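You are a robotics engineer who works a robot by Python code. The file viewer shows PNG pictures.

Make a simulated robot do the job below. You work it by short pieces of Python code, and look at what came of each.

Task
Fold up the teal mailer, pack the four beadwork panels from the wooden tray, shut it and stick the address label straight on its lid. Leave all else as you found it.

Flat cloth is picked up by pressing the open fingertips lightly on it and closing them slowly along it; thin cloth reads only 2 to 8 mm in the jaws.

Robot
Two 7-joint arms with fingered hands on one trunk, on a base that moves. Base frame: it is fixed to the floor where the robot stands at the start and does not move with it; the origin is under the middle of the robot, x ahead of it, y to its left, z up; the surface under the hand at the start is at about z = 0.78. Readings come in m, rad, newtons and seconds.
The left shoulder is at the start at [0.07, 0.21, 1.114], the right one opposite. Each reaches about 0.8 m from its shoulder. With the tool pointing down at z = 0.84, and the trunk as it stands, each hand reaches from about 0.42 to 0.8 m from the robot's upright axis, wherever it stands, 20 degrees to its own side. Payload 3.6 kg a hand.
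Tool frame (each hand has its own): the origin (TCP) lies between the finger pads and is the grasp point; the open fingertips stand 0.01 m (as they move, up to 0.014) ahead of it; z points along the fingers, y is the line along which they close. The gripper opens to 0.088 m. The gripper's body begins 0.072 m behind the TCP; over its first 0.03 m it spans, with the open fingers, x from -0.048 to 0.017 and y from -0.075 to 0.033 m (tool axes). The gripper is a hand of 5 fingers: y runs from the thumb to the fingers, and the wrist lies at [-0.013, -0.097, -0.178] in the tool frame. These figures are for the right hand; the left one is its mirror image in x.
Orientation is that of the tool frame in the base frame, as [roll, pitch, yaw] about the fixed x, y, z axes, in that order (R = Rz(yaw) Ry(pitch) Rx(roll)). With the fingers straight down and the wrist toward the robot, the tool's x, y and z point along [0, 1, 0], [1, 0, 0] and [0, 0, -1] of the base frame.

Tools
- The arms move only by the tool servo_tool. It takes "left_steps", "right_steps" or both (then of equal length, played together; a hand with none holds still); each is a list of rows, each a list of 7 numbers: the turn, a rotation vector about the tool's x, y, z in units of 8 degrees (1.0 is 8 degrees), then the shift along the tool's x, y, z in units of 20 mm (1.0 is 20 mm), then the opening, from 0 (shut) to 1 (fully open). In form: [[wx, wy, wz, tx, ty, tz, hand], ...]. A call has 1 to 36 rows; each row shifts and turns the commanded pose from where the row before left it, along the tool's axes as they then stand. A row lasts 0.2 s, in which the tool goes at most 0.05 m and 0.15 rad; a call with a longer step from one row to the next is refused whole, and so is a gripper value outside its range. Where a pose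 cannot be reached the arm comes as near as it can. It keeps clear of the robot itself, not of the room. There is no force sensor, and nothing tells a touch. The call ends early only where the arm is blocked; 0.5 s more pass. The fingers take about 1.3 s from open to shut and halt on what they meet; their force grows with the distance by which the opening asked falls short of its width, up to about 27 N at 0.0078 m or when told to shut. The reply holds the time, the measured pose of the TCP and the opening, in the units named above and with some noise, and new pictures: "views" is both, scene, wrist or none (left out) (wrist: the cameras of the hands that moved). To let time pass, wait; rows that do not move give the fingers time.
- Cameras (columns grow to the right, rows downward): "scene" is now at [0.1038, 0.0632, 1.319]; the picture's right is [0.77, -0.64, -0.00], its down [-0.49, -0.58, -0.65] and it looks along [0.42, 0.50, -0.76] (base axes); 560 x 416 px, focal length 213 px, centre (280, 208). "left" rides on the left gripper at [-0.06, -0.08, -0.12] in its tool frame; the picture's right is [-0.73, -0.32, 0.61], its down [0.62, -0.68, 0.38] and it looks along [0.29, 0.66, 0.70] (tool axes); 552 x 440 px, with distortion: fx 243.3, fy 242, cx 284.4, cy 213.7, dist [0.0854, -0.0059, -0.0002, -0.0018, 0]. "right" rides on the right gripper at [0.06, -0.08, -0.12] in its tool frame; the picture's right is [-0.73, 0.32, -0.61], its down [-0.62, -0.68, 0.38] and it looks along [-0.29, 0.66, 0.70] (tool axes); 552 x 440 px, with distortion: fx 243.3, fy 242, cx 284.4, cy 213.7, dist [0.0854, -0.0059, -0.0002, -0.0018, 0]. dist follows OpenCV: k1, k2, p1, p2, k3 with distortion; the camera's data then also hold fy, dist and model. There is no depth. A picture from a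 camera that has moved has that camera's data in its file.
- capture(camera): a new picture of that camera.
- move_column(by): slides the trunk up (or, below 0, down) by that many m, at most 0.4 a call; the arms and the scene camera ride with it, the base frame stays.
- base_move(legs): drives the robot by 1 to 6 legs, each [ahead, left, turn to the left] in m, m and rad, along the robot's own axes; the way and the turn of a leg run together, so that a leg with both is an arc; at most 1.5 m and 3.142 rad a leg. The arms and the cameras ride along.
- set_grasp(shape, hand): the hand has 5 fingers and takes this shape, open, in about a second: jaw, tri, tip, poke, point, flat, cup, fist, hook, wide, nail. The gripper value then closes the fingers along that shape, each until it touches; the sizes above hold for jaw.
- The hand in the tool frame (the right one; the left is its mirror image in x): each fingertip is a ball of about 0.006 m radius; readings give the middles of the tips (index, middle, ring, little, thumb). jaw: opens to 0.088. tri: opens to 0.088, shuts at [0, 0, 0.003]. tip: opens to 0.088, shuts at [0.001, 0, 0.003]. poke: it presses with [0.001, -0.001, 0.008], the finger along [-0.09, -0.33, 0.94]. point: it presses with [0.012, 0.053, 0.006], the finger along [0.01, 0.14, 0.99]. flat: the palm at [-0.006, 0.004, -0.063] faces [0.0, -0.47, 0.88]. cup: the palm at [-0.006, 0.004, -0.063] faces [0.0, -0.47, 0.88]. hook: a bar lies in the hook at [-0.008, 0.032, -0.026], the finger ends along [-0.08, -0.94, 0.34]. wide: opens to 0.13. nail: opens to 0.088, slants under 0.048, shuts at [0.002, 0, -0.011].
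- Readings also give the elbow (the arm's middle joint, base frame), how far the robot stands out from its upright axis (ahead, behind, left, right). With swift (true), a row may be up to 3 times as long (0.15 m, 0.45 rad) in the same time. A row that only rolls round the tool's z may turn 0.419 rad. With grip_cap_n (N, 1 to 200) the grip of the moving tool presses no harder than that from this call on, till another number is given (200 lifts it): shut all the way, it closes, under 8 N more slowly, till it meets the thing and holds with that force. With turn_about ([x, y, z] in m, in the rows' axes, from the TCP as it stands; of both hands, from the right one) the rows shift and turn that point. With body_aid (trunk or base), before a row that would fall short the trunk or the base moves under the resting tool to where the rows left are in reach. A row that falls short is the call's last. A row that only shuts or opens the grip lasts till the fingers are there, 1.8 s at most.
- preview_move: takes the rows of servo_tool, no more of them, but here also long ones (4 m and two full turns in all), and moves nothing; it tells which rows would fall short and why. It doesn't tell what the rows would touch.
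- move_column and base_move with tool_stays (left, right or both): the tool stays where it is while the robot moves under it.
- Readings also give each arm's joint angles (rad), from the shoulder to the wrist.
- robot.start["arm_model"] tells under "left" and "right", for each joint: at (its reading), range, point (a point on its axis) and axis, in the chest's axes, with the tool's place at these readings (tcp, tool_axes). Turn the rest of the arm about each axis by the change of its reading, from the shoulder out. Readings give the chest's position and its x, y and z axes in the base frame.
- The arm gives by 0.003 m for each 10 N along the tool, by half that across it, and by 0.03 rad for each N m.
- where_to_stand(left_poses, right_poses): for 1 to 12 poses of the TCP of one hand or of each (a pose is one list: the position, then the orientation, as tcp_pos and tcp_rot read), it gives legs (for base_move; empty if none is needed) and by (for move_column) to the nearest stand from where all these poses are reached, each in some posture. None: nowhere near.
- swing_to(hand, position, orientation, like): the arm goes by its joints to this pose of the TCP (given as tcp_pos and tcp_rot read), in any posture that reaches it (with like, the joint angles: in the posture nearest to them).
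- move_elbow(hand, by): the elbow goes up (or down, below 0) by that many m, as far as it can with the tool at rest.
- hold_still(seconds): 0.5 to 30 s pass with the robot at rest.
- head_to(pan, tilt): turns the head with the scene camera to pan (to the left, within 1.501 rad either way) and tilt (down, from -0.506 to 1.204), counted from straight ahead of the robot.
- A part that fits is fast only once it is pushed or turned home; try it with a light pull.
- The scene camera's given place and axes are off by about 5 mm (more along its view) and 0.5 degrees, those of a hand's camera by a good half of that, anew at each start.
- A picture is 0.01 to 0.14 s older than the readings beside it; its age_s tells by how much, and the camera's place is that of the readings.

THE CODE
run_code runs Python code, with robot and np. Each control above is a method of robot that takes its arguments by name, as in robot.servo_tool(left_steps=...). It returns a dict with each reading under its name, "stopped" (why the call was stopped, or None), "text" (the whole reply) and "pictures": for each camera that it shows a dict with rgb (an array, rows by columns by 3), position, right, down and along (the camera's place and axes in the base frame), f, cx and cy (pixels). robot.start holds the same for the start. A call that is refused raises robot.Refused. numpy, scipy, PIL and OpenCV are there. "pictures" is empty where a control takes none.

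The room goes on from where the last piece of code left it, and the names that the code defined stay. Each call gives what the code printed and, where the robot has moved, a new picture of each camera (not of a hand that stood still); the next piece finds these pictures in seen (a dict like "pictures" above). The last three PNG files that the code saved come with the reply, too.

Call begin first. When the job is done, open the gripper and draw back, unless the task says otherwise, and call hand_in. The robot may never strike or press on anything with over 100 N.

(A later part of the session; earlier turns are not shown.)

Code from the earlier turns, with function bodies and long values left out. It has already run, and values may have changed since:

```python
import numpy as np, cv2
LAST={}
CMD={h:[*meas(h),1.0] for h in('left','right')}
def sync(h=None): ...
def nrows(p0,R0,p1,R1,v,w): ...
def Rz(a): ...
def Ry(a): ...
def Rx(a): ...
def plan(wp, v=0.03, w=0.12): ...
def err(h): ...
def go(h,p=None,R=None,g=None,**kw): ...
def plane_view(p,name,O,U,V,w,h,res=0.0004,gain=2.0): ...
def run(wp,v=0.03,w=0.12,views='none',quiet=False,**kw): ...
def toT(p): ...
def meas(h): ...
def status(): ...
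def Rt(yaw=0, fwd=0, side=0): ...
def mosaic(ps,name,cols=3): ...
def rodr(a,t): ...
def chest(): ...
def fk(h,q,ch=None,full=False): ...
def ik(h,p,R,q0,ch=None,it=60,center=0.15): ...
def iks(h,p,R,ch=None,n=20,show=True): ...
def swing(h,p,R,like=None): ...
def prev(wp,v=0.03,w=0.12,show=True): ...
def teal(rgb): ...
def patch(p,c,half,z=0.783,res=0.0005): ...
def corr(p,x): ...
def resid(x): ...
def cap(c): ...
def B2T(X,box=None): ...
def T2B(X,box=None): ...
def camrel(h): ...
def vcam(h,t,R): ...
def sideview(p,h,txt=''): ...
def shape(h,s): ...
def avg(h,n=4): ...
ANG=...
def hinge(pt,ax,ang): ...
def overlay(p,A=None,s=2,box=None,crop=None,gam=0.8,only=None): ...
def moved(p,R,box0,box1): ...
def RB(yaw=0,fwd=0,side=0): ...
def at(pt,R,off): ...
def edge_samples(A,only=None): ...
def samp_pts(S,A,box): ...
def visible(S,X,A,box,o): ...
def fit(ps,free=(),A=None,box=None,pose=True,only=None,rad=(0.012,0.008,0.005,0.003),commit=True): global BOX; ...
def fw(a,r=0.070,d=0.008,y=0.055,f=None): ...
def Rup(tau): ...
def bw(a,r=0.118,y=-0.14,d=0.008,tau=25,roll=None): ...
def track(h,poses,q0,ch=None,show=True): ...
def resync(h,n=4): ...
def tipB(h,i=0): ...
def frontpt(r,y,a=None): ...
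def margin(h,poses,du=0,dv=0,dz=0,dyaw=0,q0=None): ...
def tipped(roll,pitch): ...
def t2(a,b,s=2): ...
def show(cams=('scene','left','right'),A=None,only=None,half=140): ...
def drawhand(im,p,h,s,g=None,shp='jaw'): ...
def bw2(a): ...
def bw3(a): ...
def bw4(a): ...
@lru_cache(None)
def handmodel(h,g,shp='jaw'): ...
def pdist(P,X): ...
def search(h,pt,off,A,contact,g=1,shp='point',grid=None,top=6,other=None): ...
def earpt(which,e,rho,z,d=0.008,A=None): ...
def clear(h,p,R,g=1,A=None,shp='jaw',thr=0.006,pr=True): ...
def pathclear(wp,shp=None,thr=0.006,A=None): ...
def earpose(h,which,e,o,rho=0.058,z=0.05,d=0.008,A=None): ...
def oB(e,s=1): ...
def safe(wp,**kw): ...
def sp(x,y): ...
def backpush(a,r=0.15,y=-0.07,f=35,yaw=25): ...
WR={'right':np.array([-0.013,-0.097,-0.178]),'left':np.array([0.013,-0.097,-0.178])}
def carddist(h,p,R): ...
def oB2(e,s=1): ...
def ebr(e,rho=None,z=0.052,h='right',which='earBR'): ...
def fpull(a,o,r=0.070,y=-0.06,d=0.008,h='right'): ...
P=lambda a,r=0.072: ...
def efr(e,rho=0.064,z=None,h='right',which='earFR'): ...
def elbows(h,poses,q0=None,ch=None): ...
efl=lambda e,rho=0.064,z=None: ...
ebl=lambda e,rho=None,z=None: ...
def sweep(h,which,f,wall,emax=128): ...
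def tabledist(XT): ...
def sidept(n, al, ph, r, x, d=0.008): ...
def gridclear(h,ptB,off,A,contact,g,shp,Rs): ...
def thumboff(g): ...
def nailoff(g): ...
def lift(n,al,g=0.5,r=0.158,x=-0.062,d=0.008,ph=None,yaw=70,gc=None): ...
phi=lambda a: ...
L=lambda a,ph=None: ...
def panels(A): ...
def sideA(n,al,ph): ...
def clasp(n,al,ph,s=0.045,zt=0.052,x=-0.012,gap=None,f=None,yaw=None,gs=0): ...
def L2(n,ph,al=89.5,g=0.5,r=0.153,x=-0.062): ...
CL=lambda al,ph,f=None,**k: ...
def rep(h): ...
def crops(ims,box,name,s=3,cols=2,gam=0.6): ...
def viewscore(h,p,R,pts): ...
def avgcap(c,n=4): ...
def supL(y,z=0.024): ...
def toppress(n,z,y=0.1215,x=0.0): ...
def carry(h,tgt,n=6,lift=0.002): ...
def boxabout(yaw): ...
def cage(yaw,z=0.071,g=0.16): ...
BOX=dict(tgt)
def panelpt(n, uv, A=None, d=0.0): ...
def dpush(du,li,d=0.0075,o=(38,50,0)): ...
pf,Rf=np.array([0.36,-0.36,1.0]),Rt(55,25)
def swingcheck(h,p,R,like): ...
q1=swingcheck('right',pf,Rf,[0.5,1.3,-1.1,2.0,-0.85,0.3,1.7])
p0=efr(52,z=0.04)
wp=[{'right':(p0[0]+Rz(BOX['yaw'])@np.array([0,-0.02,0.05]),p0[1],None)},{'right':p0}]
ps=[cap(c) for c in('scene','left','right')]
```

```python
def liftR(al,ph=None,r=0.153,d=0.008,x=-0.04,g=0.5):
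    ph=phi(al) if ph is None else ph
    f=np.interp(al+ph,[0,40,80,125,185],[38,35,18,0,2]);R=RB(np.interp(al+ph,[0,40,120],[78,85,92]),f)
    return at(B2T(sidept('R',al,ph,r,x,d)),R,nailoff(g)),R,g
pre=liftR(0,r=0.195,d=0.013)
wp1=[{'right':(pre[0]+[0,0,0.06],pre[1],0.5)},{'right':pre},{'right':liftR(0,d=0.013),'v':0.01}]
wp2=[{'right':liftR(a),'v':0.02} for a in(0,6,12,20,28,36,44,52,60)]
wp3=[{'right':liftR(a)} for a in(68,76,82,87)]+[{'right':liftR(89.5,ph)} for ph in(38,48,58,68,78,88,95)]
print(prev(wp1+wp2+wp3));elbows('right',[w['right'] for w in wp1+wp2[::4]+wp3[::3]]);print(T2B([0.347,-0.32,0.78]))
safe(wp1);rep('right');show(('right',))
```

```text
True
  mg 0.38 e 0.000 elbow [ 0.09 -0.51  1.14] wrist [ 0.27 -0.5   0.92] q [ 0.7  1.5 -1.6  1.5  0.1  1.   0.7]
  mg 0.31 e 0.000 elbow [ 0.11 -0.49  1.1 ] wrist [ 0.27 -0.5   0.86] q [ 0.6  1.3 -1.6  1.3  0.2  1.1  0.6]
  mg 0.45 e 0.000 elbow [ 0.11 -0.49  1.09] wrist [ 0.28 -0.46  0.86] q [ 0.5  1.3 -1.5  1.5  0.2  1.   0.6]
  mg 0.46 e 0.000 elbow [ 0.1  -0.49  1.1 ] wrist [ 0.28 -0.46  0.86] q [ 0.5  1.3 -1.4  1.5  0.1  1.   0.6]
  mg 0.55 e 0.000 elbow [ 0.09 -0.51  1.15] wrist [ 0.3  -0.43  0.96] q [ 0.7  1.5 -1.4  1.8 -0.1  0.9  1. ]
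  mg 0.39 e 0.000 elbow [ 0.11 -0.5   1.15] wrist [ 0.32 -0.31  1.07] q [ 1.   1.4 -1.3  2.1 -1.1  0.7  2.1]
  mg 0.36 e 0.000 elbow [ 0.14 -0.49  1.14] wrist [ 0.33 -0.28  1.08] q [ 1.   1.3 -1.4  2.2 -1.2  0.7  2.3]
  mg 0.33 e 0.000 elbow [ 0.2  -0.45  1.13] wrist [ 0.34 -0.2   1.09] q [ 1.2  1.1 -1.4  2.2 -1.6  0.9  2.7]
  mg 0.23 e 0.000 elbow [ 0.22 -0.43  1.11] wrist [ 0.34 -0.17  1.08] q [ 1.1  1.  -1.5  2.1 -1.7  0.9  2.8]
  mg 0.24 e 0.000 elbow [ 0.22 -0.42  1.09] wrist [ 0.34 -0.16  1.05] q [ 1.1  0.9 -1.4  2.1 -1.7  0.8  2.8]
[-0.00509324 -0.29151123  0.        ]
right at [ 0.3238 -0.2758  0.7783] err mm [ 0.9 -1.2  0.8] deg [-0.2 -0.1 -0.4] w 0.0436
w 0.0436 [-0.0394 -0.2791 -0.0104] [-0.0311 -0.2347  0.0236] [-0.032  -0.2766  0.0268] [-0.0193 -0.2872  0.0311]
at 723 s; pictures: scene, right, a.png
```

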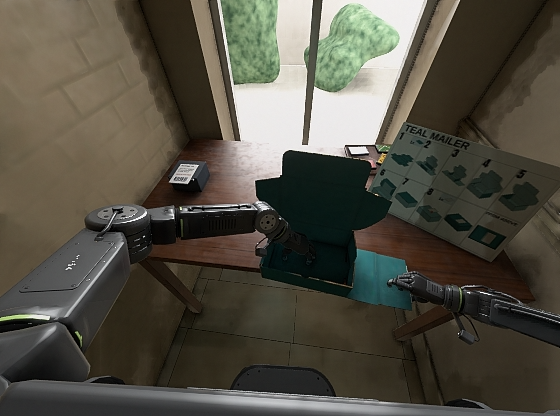

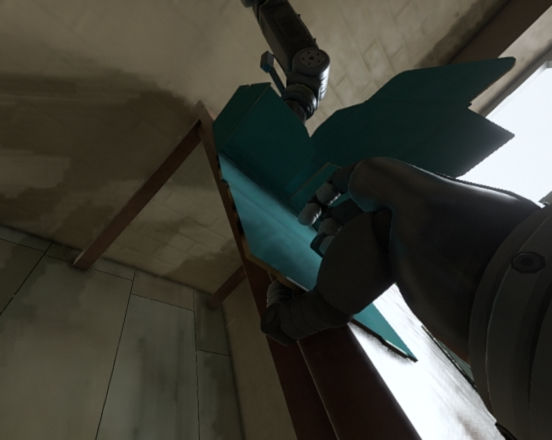

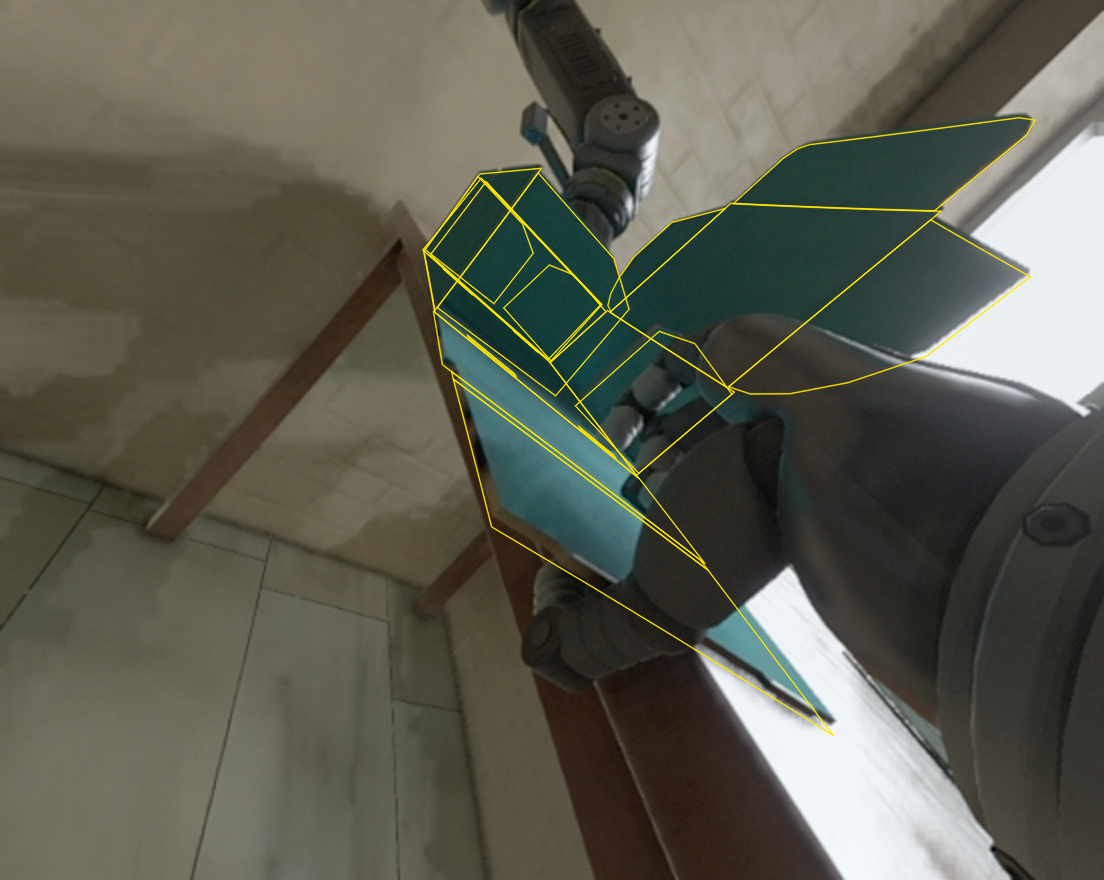

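```python
import inspect
status()
print(BOX, ANG)
print(len(wp2), len(wp3))
show(['scene','right'])
```

```text
left [0.3801 0.0033 0.7921] z [ 0.  0. -1.] y [-0.02 -1.   -0.  ] w 0.0648 jaw q [1.161, 0.41, -1.705, 1.504, 1.639, -0.728, -0.747] elbow [0.244 0.332 1.071]
right [ 0.3238 -0.2758  0.7783] z [ 0.2   0.58 -0.79] y [0.25 0.75 0.61] w 0.0436 nail q [0.7, 1.292, -1.681, 1.449, 0.239, 0.974, 0.562] elbow [ 0.116 -0.484  1.103]
base [-0.065 -0.005  0.   ] 4.7 chest z 1.1887 out [0.522, 0.267, 0.372, 0.559]
{'c': array([ 0.38327566, -0.03070981]), 'yaw': np.float64(-6.146361622899175)} {'front': np.float64(87.00480379889773), 'back': np.float64(84.40582580428855), 'lid': np.float64(-0.6033116638336807), 'tuck': 0, 'dustL': 0, 'dustR': np.float64(-5.271204098673964), 'earFL': 90, 'earFR': np.float64(84.78431534245861), 'earBL': 90, 'earBR': np.float64(81.32770024488735), 'sideL': 89, 'sideR': 0, 'stripL': 0, 'stripR': 0, 'inL': 0, 'inR': 0, 'phiL': 180, 'phiR': 0}
9 11
at 723 s; pictures: a.png, b.png
```

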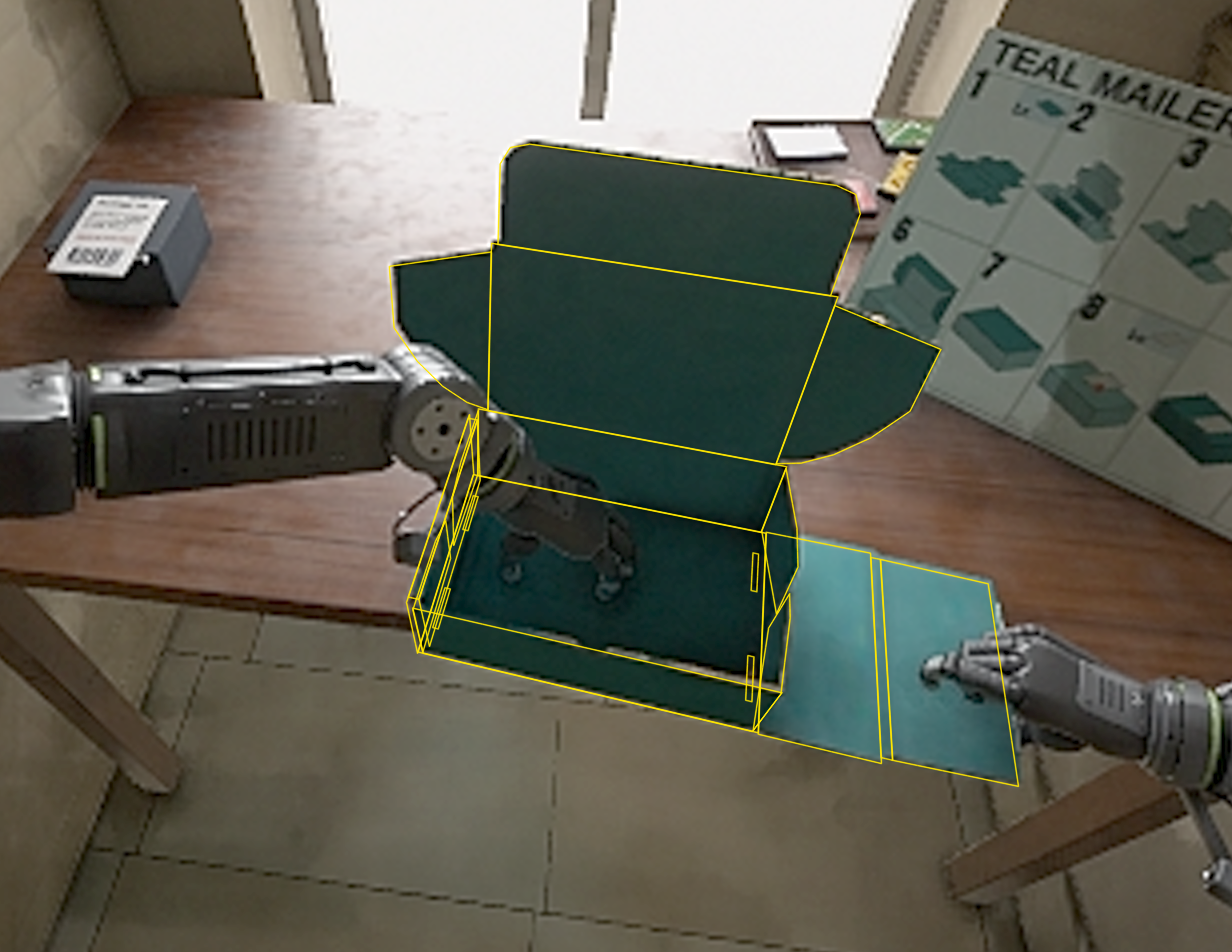

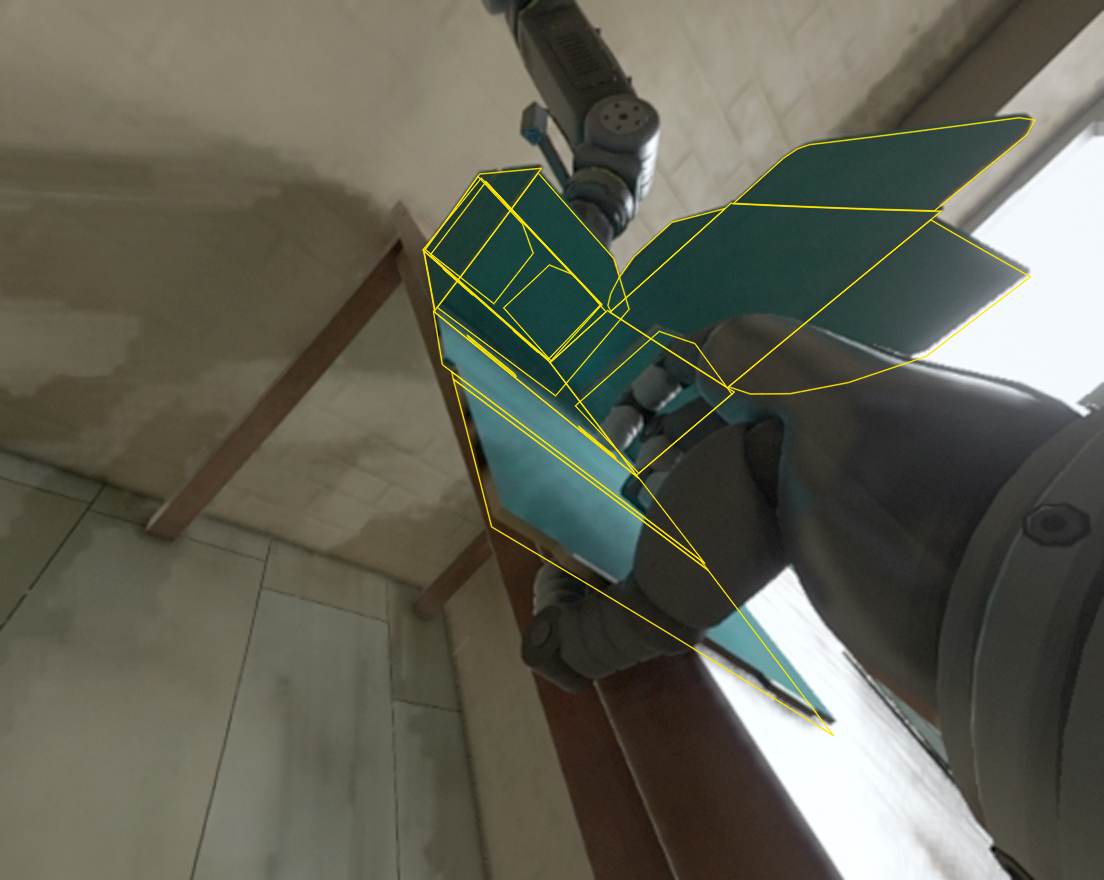

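```python
safe(wp2)
status()
ANG.update(sideA('R',60,phi(60)))
show(['scene','right'])
```

```text
right at [ 0.3286 -0.1737  0.9188] err mm [ 0.4 -1.  -0.8] deg [-0.1  0.1 -0.2] w 0.0436
left [0.3802 0.0034 0.7921] z [ 0.  0. -1.] y [-0.02 -1.   -0.  ] w 0.065 jaw q [1.155, 0.407, -1.705, 1.497, 1.639, -0.724, -0.754] elbow [0.245 0.331 1.07 ]
right [ 0.3286 -0.1737  0.9188] z [ 0.03  0.25 -0.97] y [0.12 0.96 0.25] w 0.0436 nail q [1.22, 1.41, -1.627, 2.122, -0.998, 0.641, 1.998] elbow [ 0.124 -0.495  1.166]
base [-0.065 -0.005  0.   ] 4.7 chest z 1.192 out [0.522, 0.267, 0.372, 0.576]
at 726 s; pictures: scene, right, a.png, b.png
```

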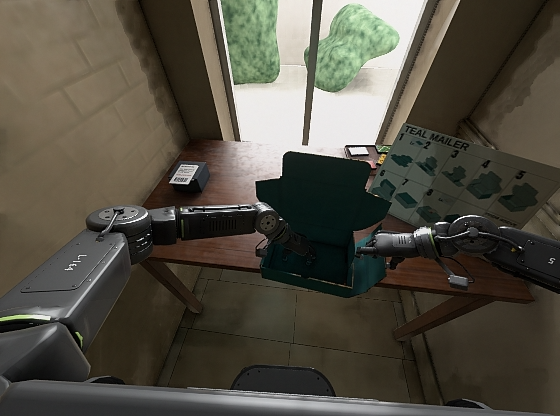

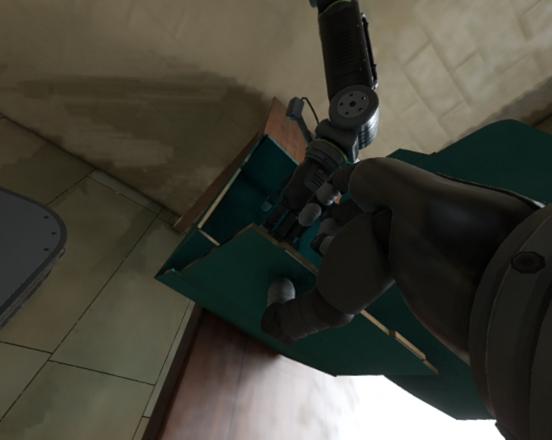

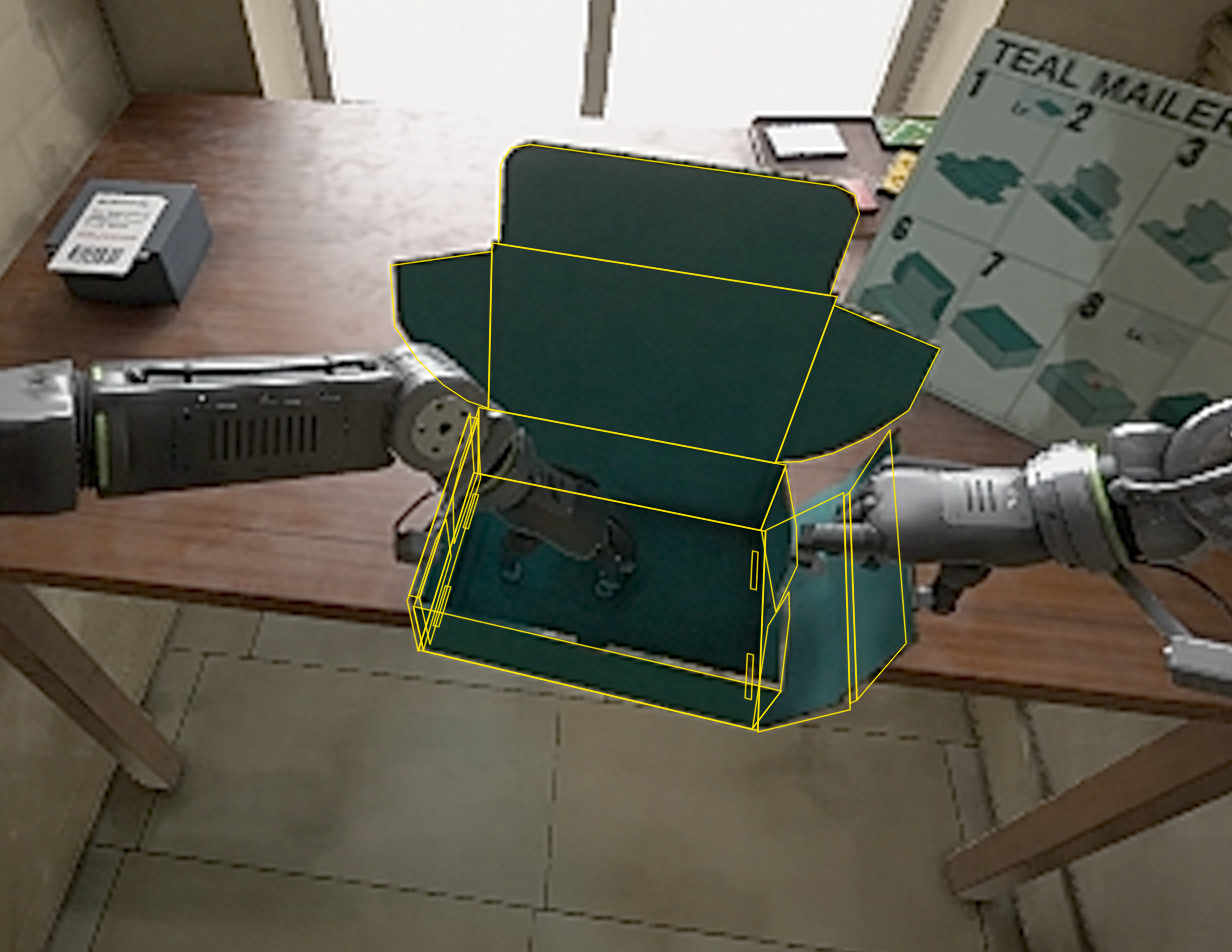

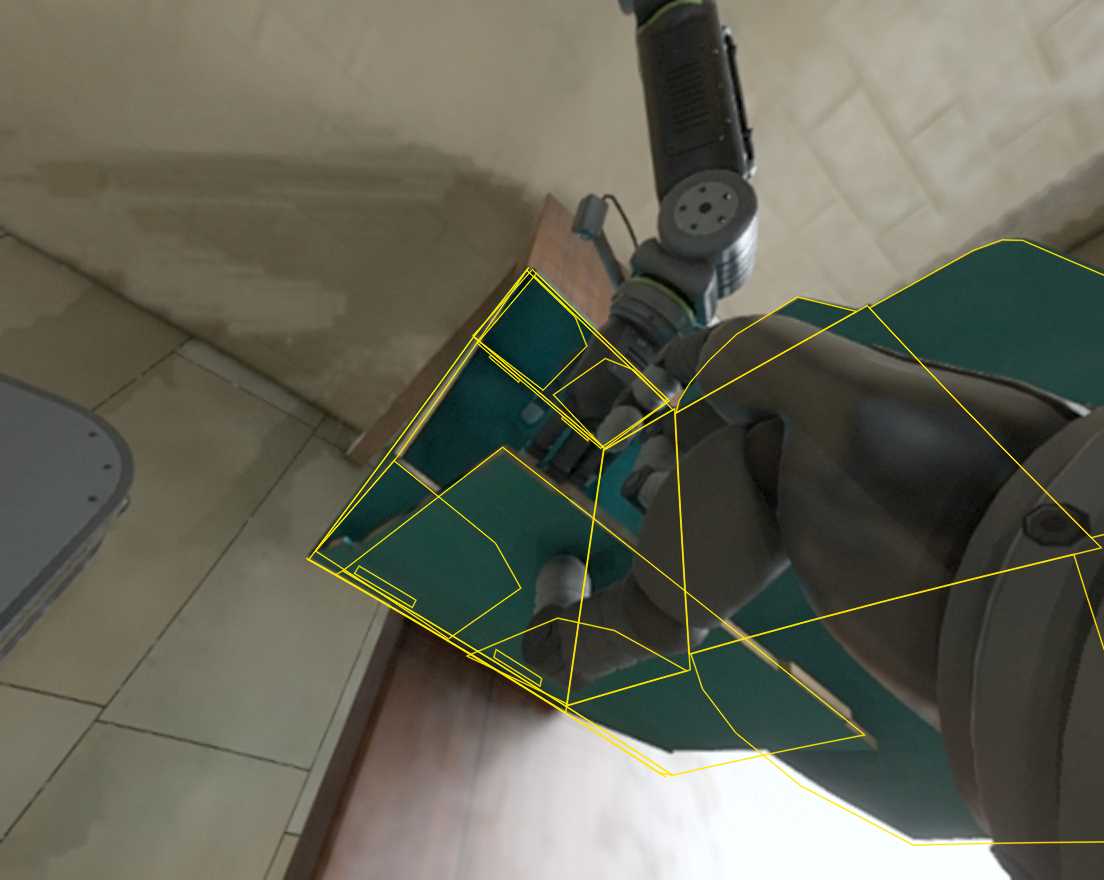

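```python
for w in wp3: print({k:(np.round(T2B(v[0]),3) if k in('left','right') else v) for k,v in w.items()})
safe(wp3)
status()
ANG.update(sideA('R',89,95))
show(['scene','right'])
```

```text
{'right': array([-0.04 , -0.126,  0.144])}
{'right': array([-0.04 , -0.104,  0.144])}
{'right': array([-0.041, -0.087,  0.143])}
{'right': array([-0.041, -0.073,  0.14 ])}
{'right': array([-0.041, -0.063,  0.135])}
{'right': array([-0.041, -0.053,  0.129])}
{'right': array([-0.041, -0.044,  0.121])}
{'right': array([-0.041, -0.038,  0.111])}
{'right': array([-0.041, -0.032,  0.101])}
{'right': array([-0.041, -0.029,  0.09 ])}
{'right': array([-0.041, -0.028,  0.082])}
right at [ 0.3423 -0.0535  0.8618] err mm [ 2.7  0.4 -0.5] deg [ 0.1 -0.  -0.1] w 0.0437
left [0.3801 0.0035 0.792 ] z [ 0.  0. -1.] y [-0.02 -1.   -0.  ] w 0.065 jaw q [1.154, 0.405, -1.707, 1.496, 1.637, -0.723, -0.752] elbow [0.244 0.331 1.072]
right [ 0.3423 -0.0535  0.8618] z [ 0.    0.04 -1.  ] y [0.07 1.   0.04] w 0.0437 nail q [1.285, 0.916, -1.763, 2.042, -1.698, 0.632, 2.784] elbow [ 0.239 -0.415  1.127]
base [-0.065 -0.005  0.   ] 4.7 chest z 1.1938 out [0.522, 0.267, 0.372, 0.504]
at 729 s; pictures: scene, right, a.png, b.png
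```

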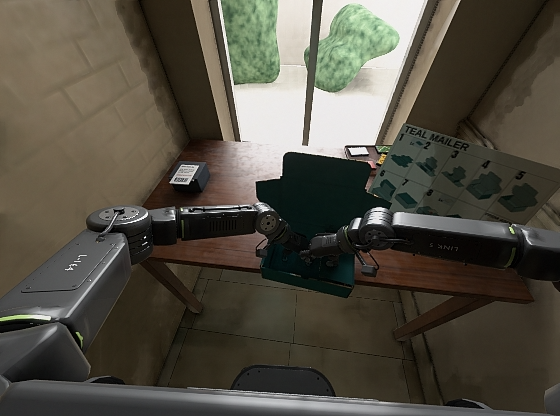

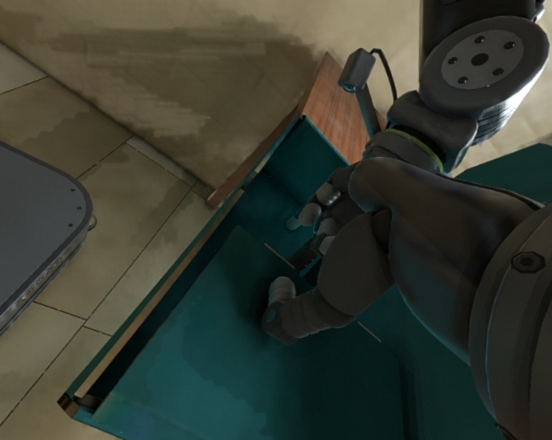

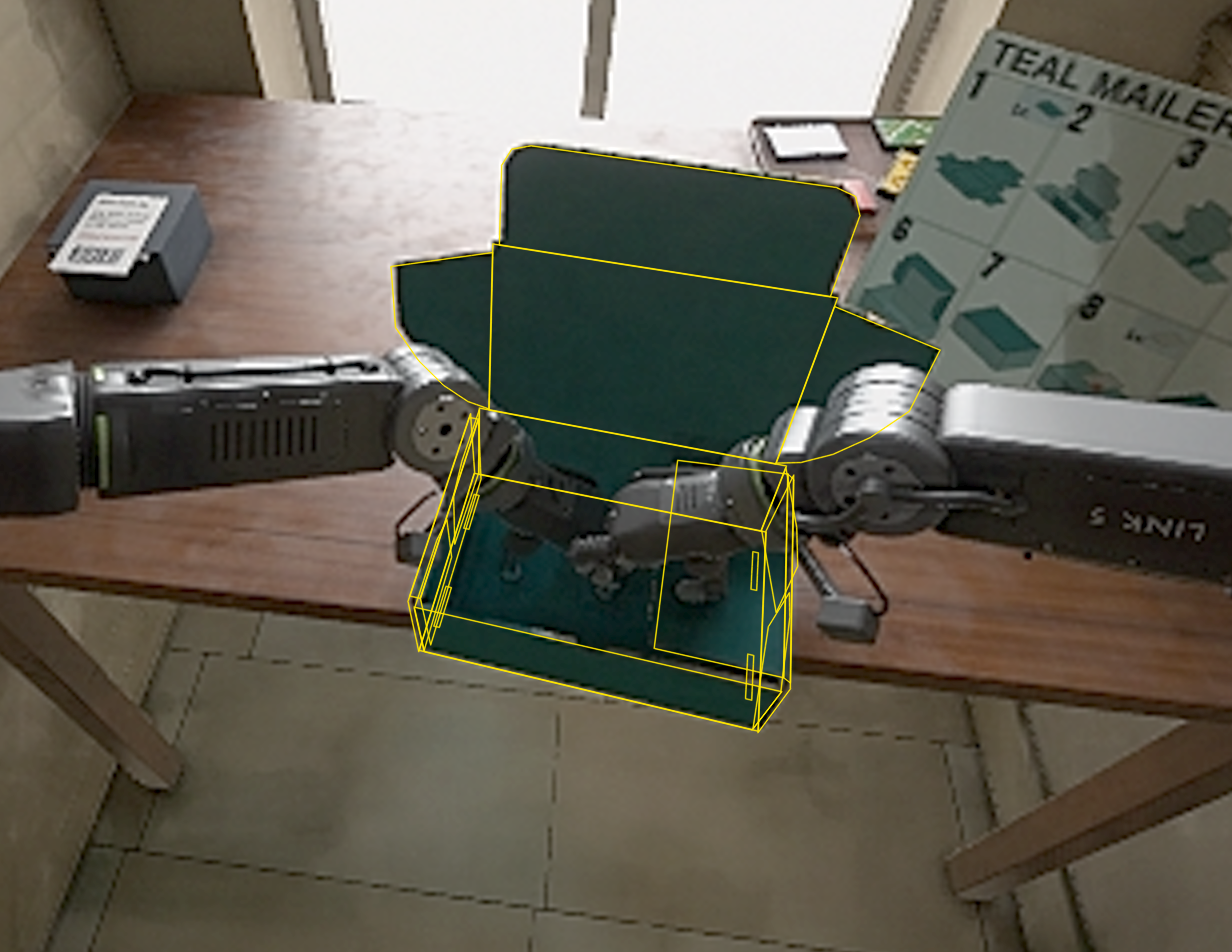

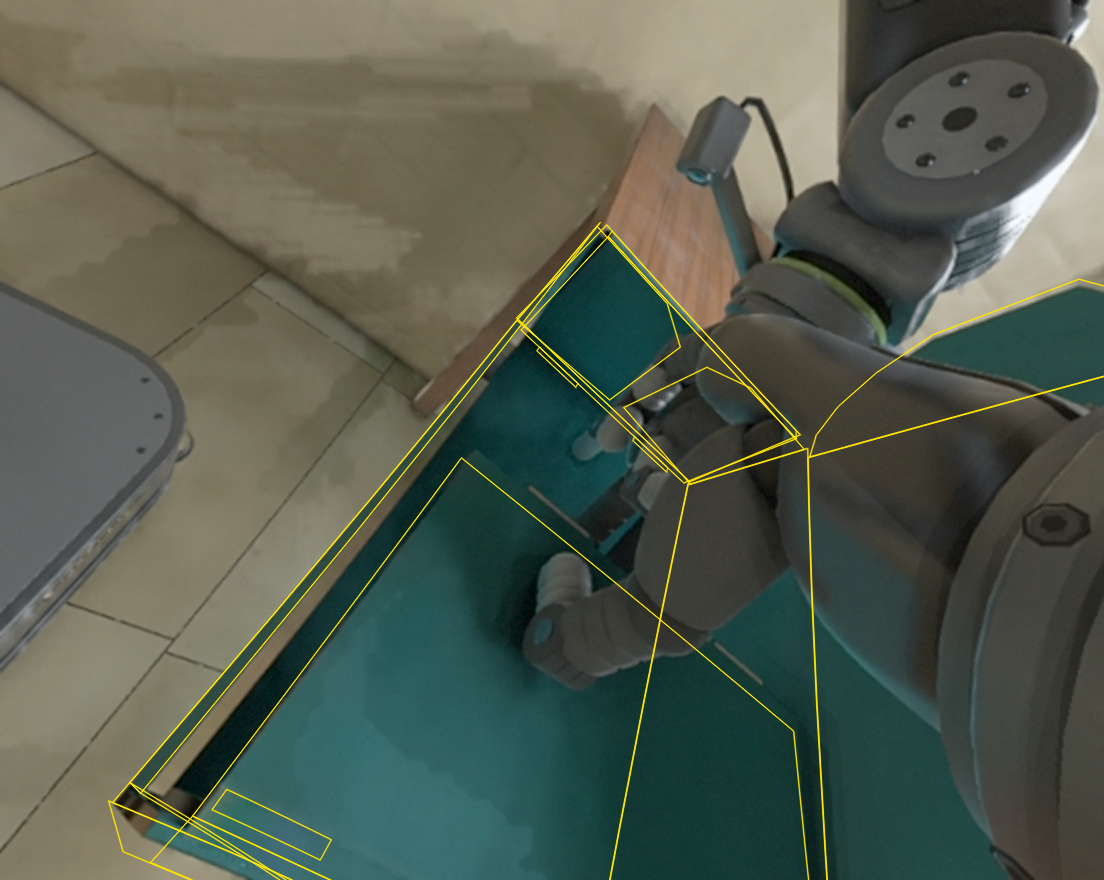

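```python
wp=[{'right':liftR(89.5,ph)} for ph in (86,74,62)]+[{'right':liftR(a,ph)} for a,ph in [(85,52),(78,44),(68,34),(58,27),(50,22)]]
safe(wp,v=0.02)
status()
ANG.update(sideA('R',50,34))
ps=[cap('scene'),cap('right')]
fit(ps,['sideR','phiR'])
show(['scene','right'])
```

```text
right at [ 0.3267 -0.2023  0.9087] err mm [ 1.1  1.1 -0.3] deg [-0.3 -0.2 -0.3] w 0.0444
left [0.3801 0.0034 0.792 ] z [ 0.  0. -1.] y [-0.02 -1.   -0.  ] w 0.065 jaw q [1.154, 0.407, -1.705, 1.494, 1.639, -0.724, -0.757] elbow [0.245 0.331 1.069]
right [ 0.3267 -0.2023  0.9087] z [ 0.06  0.36 -0.93] y [0.14 0.92 0.36] w 0.0444 nail q [1.079, 1.487, -1.583, 2.037, -0.649, 0.648, 1.581] elbow [ 0.094 -0.503  1.166]
base [-0.065 -0.005  0.   ] 4.7 chest z 1.1945 out [0.522, 0.267, 0.372, 0.579]
fit [ 0.3833 -0.0309] -6.36 {'sideR': np.float64(47.3), 'phiR': np.float64(40.5)} n [275, 132] med 0.56
at 733 s; pictures: scene, right, a.png, b.png
```

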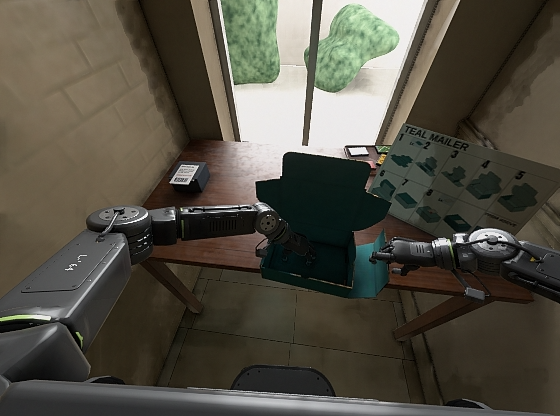

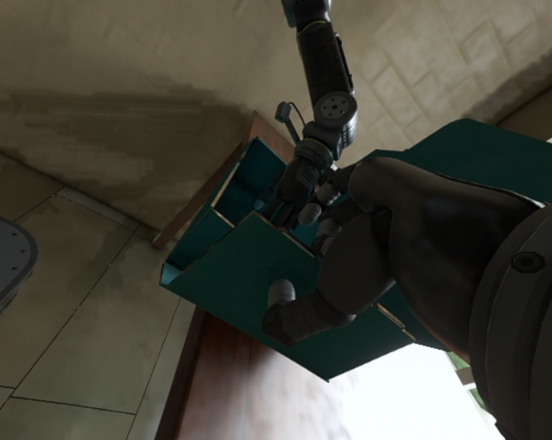

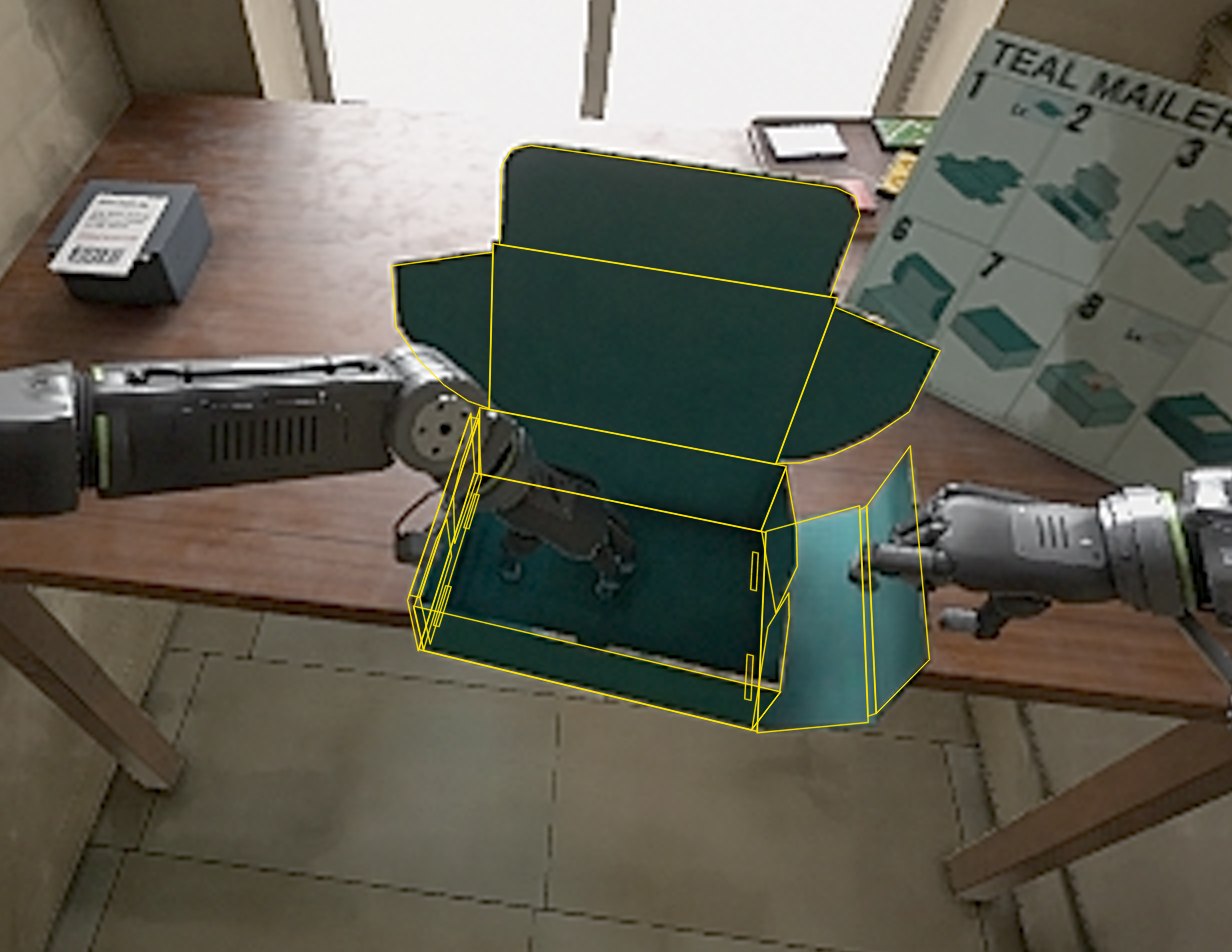

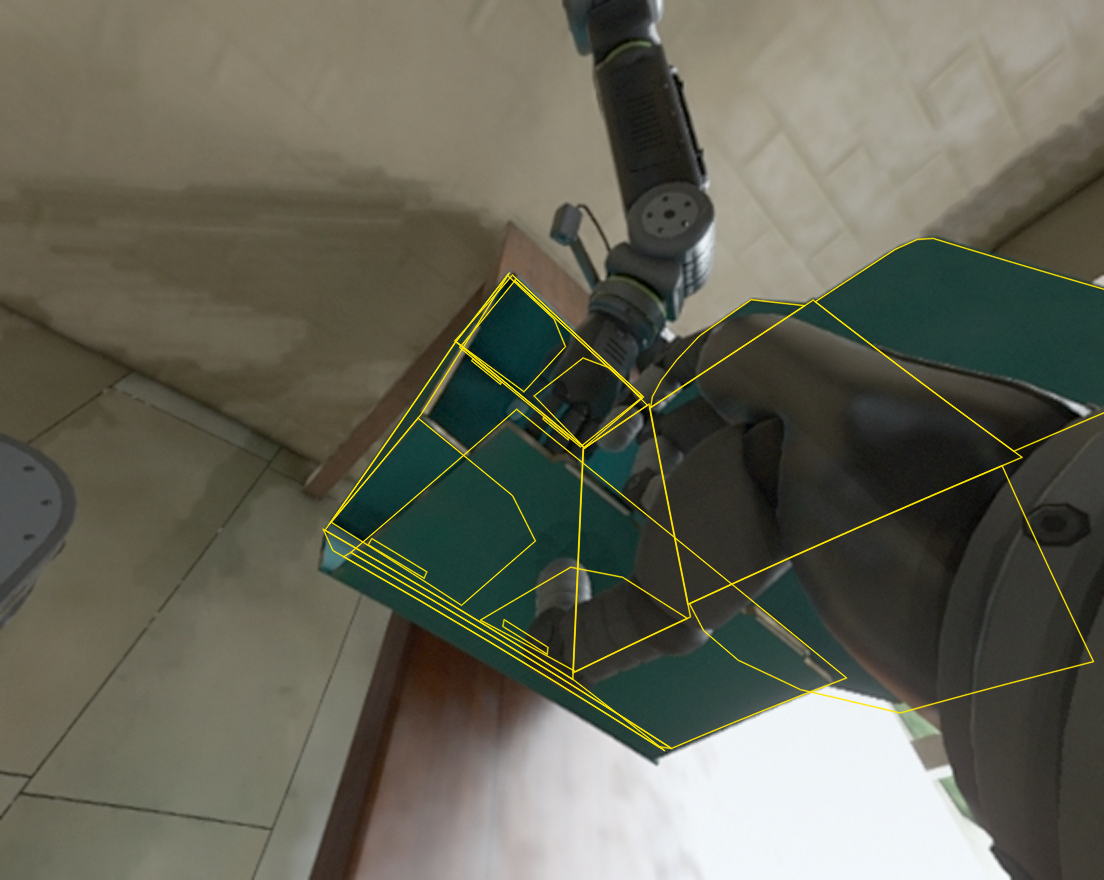

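```python
p,R,g=CMD['right']
p1=p+Rz(BOX['yaw'])@np.array([0,-0.015,0.05]); p2=p+Rz(BOX['yaw'])@np.array([0,-0.10,0.06])
print(carddist('right',p2,R))
safe([{'right':(p1,R,g)},{'right':(p2,R,g)}])
shape('right','jaw')
ANG.update(sideA('R',44,44))
ps=[cap('scene'),cap('right')]
fit(ps,['sideR','phiR'])
show(['scene','right'])
seq=[(36,34,46),(44,38,46),(52,40,47),(62,43,49),(75,47,51),(86,54,52),(90,62,52),(90,72,None),(90,85,None),(90,100,None),(90,120,None),(90,140,None),(90,158,None)]
q=np.array(LAST['right_joint angles'])
for a,ph,f in seq:
    p,R,g,ff=clasp('R',a,ph,s=0.039,zt=0.044,f=f)
    q,e,mg,el=ik('right',p,R,q)
    print(a,ph,round(ff),round(g,2),np.round(T2B(p),3),'card %.3f'%carddist('right',p,R),'tab %.3f'%tabledist('right',p,R) if False else '',np.round(q,2),round(e,4),round(mg,2),end='')
    clear('right',p,R,g,sideA('R',a,ph))
```

```text
0.27762489495614256
right at [ 0.3162 -0.3017  0.969 ] err mm [1.6 1.1 0. ] deg [-0.2 -0.1 -0.4] w 0.0444
fit [ 0.3847 -0.0302] -6.48 {'sideR': np.float64(45.1), 'phiR': np.float64(-8.9)} n [279, 193] med 0.56
36 34 46 1.0 [-0.018 -0.252  0.056] card 0.211  [ 0.71  1.39 -1.64  1.57  0.39  1.01  0.53] 0.0 0.4    {'index-inR': 0, 'middle-inR': 4}
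44 38 46 1.0 [-0.017 -0.236  0.069] card 0.218  [ 0.6   1.4  -1.48  1.63  0.32  0.95  0.59] 0.0 0.46    {'index-inR': 0, 'middle-inR': 3}
52 40 47 0.88 [-0.016 -0.216  0.082] card 0.224  [ 0.54  1.4  -1.37  1.68  0.29  0.91  0.63] 0.0 0.51    {'index-inR': 0, 'middle-inR': 3}
62 43 49 0.88 [-0.014 -0.192  0.089] card 0.228  [ 0.5   1.36 -1.28  1.71  0.26  0.88  0.65] 0.0 0.53    {'index-inR': 0, 'middle-inR': 2}
75 47 51 0.87 [-0.013 -0.16   0.093] card 0.230  [ 0.48  1.29 -1.23  1.72  0.21  0.85  0.69] 0.0 0.57    {'index-inR': 0, 'middle-inR': 1}
86 54 52 0.85 [-0.011 -0.131  0.089] card 0.228  [ 0.48  1.21 -1.2   1.7   0.13  0.83  0.74] 0.0 0.58    {'middle-inR': 0, 'index-inR': 0, 'ring-inR': 5}
90 62 52 0.82 [-0.01  -0.118  0.084] card 0.225  [ 0.48  1.16 -1.18  1.68  0.07  0.83  0.79] 0.0 0.58    {'middle-inR': 0, 'index-inR': 0, 'ring-inR': 3}
90 72 52 0.78 [-0.01  -0.112  0.079] card 0.219  [ 0.48  1.12 -1.16  1.64  0.02  0.85  0.82] 0.0 0.56    {'thumb-earFR': 0, 'middle-inR': 0, 'index-inR': 0, 'thumb-sideR': 2, 'ring-inR': 3}
90 85 47 0.72 [-0.009 -0.109  0.075] card 0.222  [ 0.54  1.13 -1.2   1.66 -0.1   0.79  0.94] 0.0 0.62    {'thumb-earFR': -2, 'middle-inR': -1, 'thumb-sideR': 0, 'index-inR': 0, 'ring-inR': 2}
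90 100 39 0.65 [-0.008 -0.107  0.07 ] card 0.227  [ 0.64  1.14 -1.26  1.7  -0.28  0.72  1.11] 0.0 0.69    {'thumb-earFR': -3, 'middle-inR': -1, 'thumb-sideR': 0, 'index-inR': 0, 'ring-inR': 1}
90 120 29 0.54 [-0.007 -0.107  0.062] card 0.239  [ 0.78  1.15 -1.36  1.76 -0.54  0.63  1.38] 0.0 0.75    {'thumb-earFR': -3, 'middle-inR': -1, 'thumb-sideR': 0, 'index-inR': 0, 'ring-inR': 1}
90 140 19 0.42 [-0.007 -0.11   0.056] card 0.255  [ 0.92  1.15 -1.48  1.83 -0.86  0.57  1.72] 0.0 0.69    {'thumb-earFR': -3, 'thumb-sideR': 0, 'middle-inR': 0, 'index-inR': 0, 'ring-inR': 1, 'little-inR': 6}
90 158 10 0.29 [-0.007 -0.114  0.051] card 0.270  [ 1.03  1.14 -1.57  1.87 -1.18  0.59  2.06] 0.0 0.64    {'thumb-earFR': -3, 'thumb-sideR': 0, 'ring-inR': 0, 'middle-inR': 0, 'index-inR': 0, 'little-inR': 3, 'thenar-sideR': 4, 'thenar-stripR': 4}
at 740 s; pictures: scene, right, a.png, b.png
```

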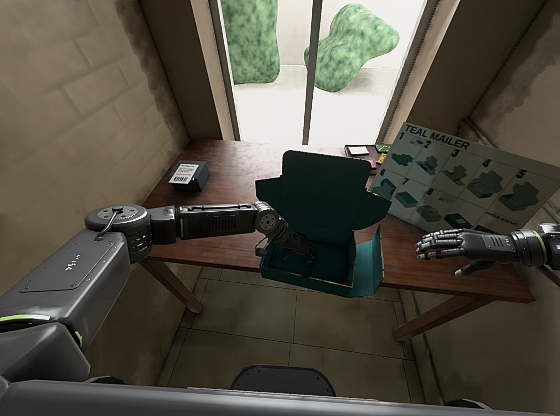

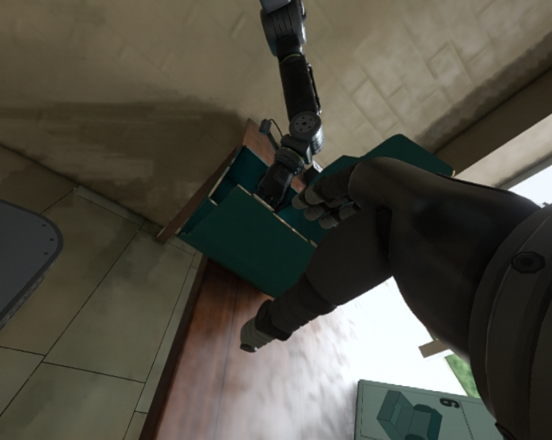

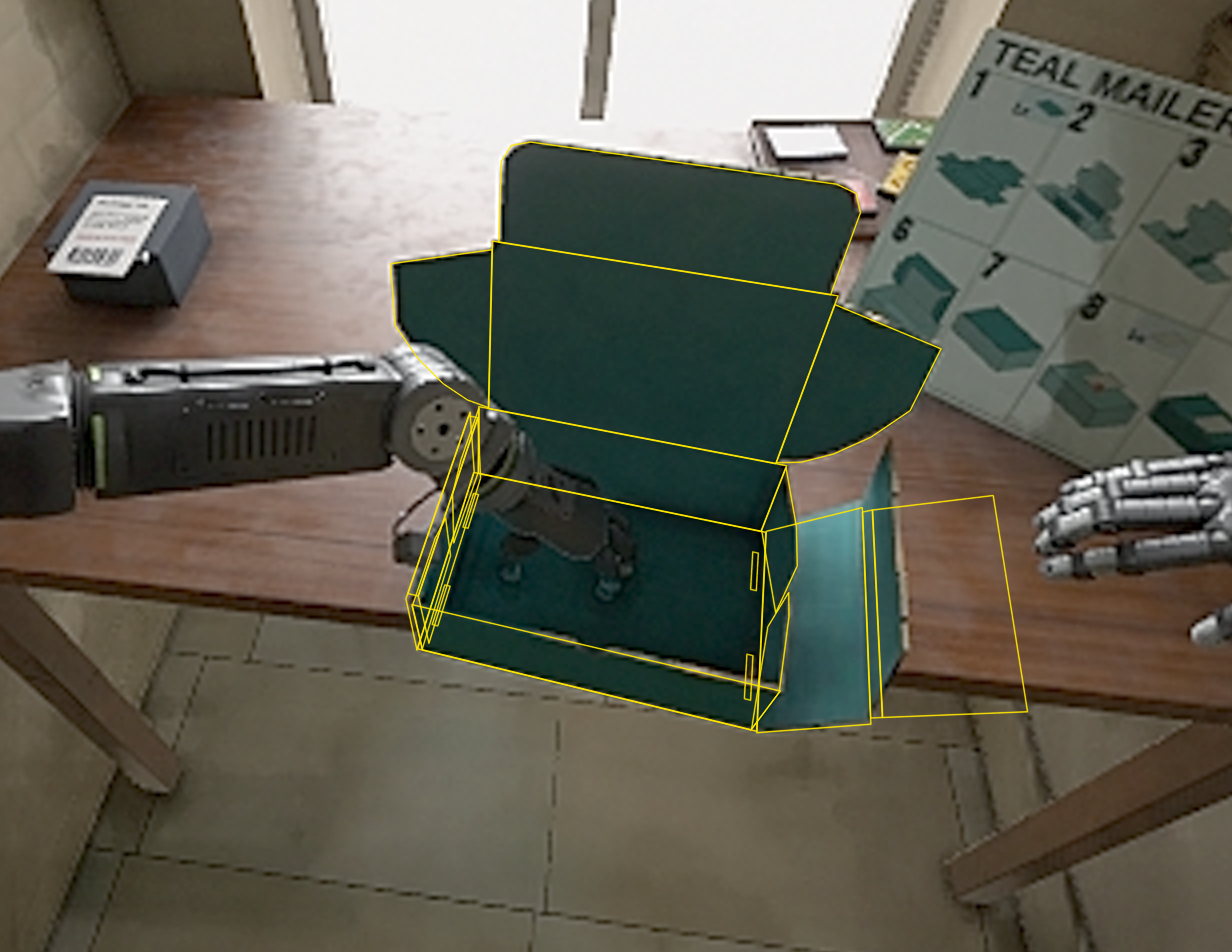

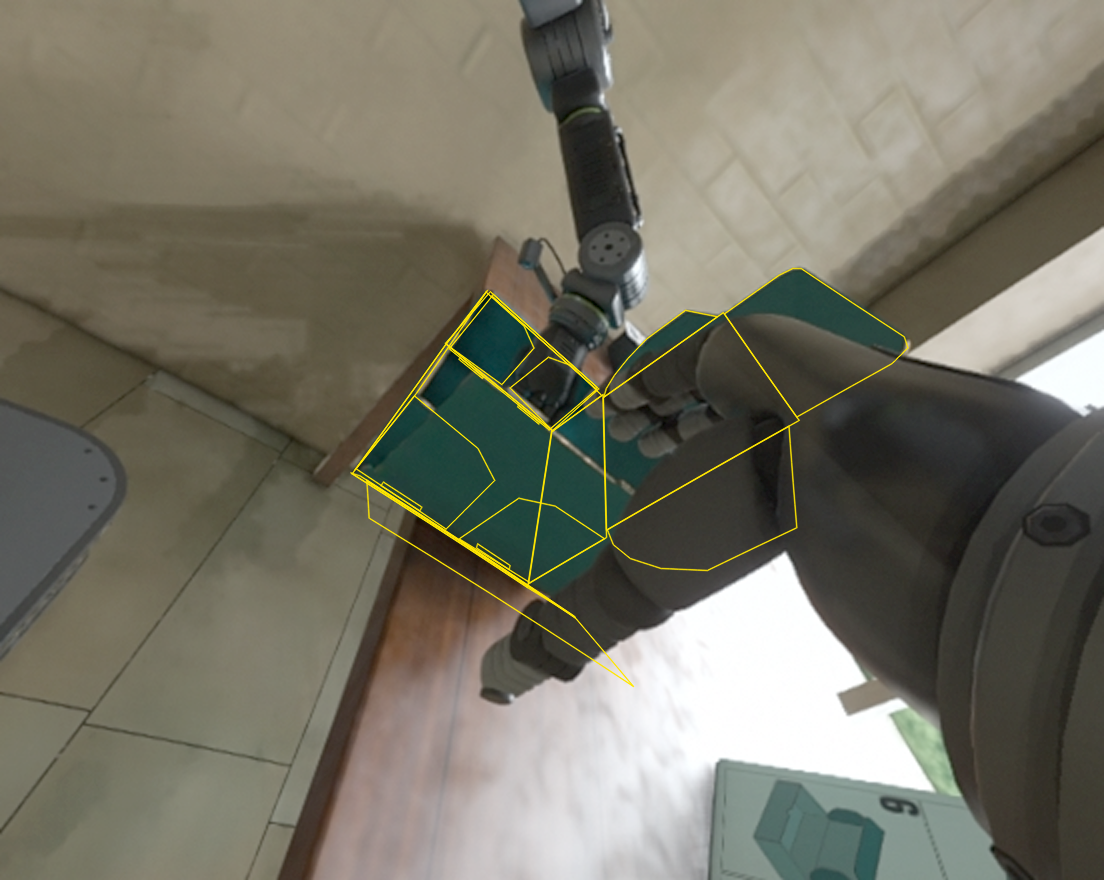

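```python
BOX.update(c=np.array([0.3836,-0.0306]),yaw=-6.3)
ANG.update(sideA('R',44,48))
p0,R0,g0=clasp('R',36,44,s=0.039,zt=0.044,f=46)[:3]
out=Rz(BOX['yaw'])@np.array([0,-1,0.])
wp=[{'right':(p0+out*0.05+[0,0,0.03],R0,1)},{'right':(p0+out*0.02,R0,1)},{'right':(p0,R0,1)}]
pathclear(wp)
safe(wp)
seq=[(44,45,46),(52,46,47),(62,47,49),(75,50,51),(86,55,52),(90,62,52),(90,72,None)]
wp=[{'right':clasp('R',a,ph,s=0.039,zt=0.044,f=f)[:3]} for a,ph,f in seq]
safe(wp,v=0.015)
ANG.update(sideA('R',89,72))
show(['scene','right','left'])
```

```text
right 12 {}
right at [ 0.3415 -0.2694  0.8427] err mm [ 0.7 -0.1 -0.6] deg [ 0.  -0.1 -0.2] w 0.0811
right at [ 0.3622 -0.144   0.8602] err mm [ 0.4 -3.2  1.1] deg [-0.5  0.  -0. ] w 0.0387
at 747 s; pictures: scene, right, a.png, b.png, c.png
```

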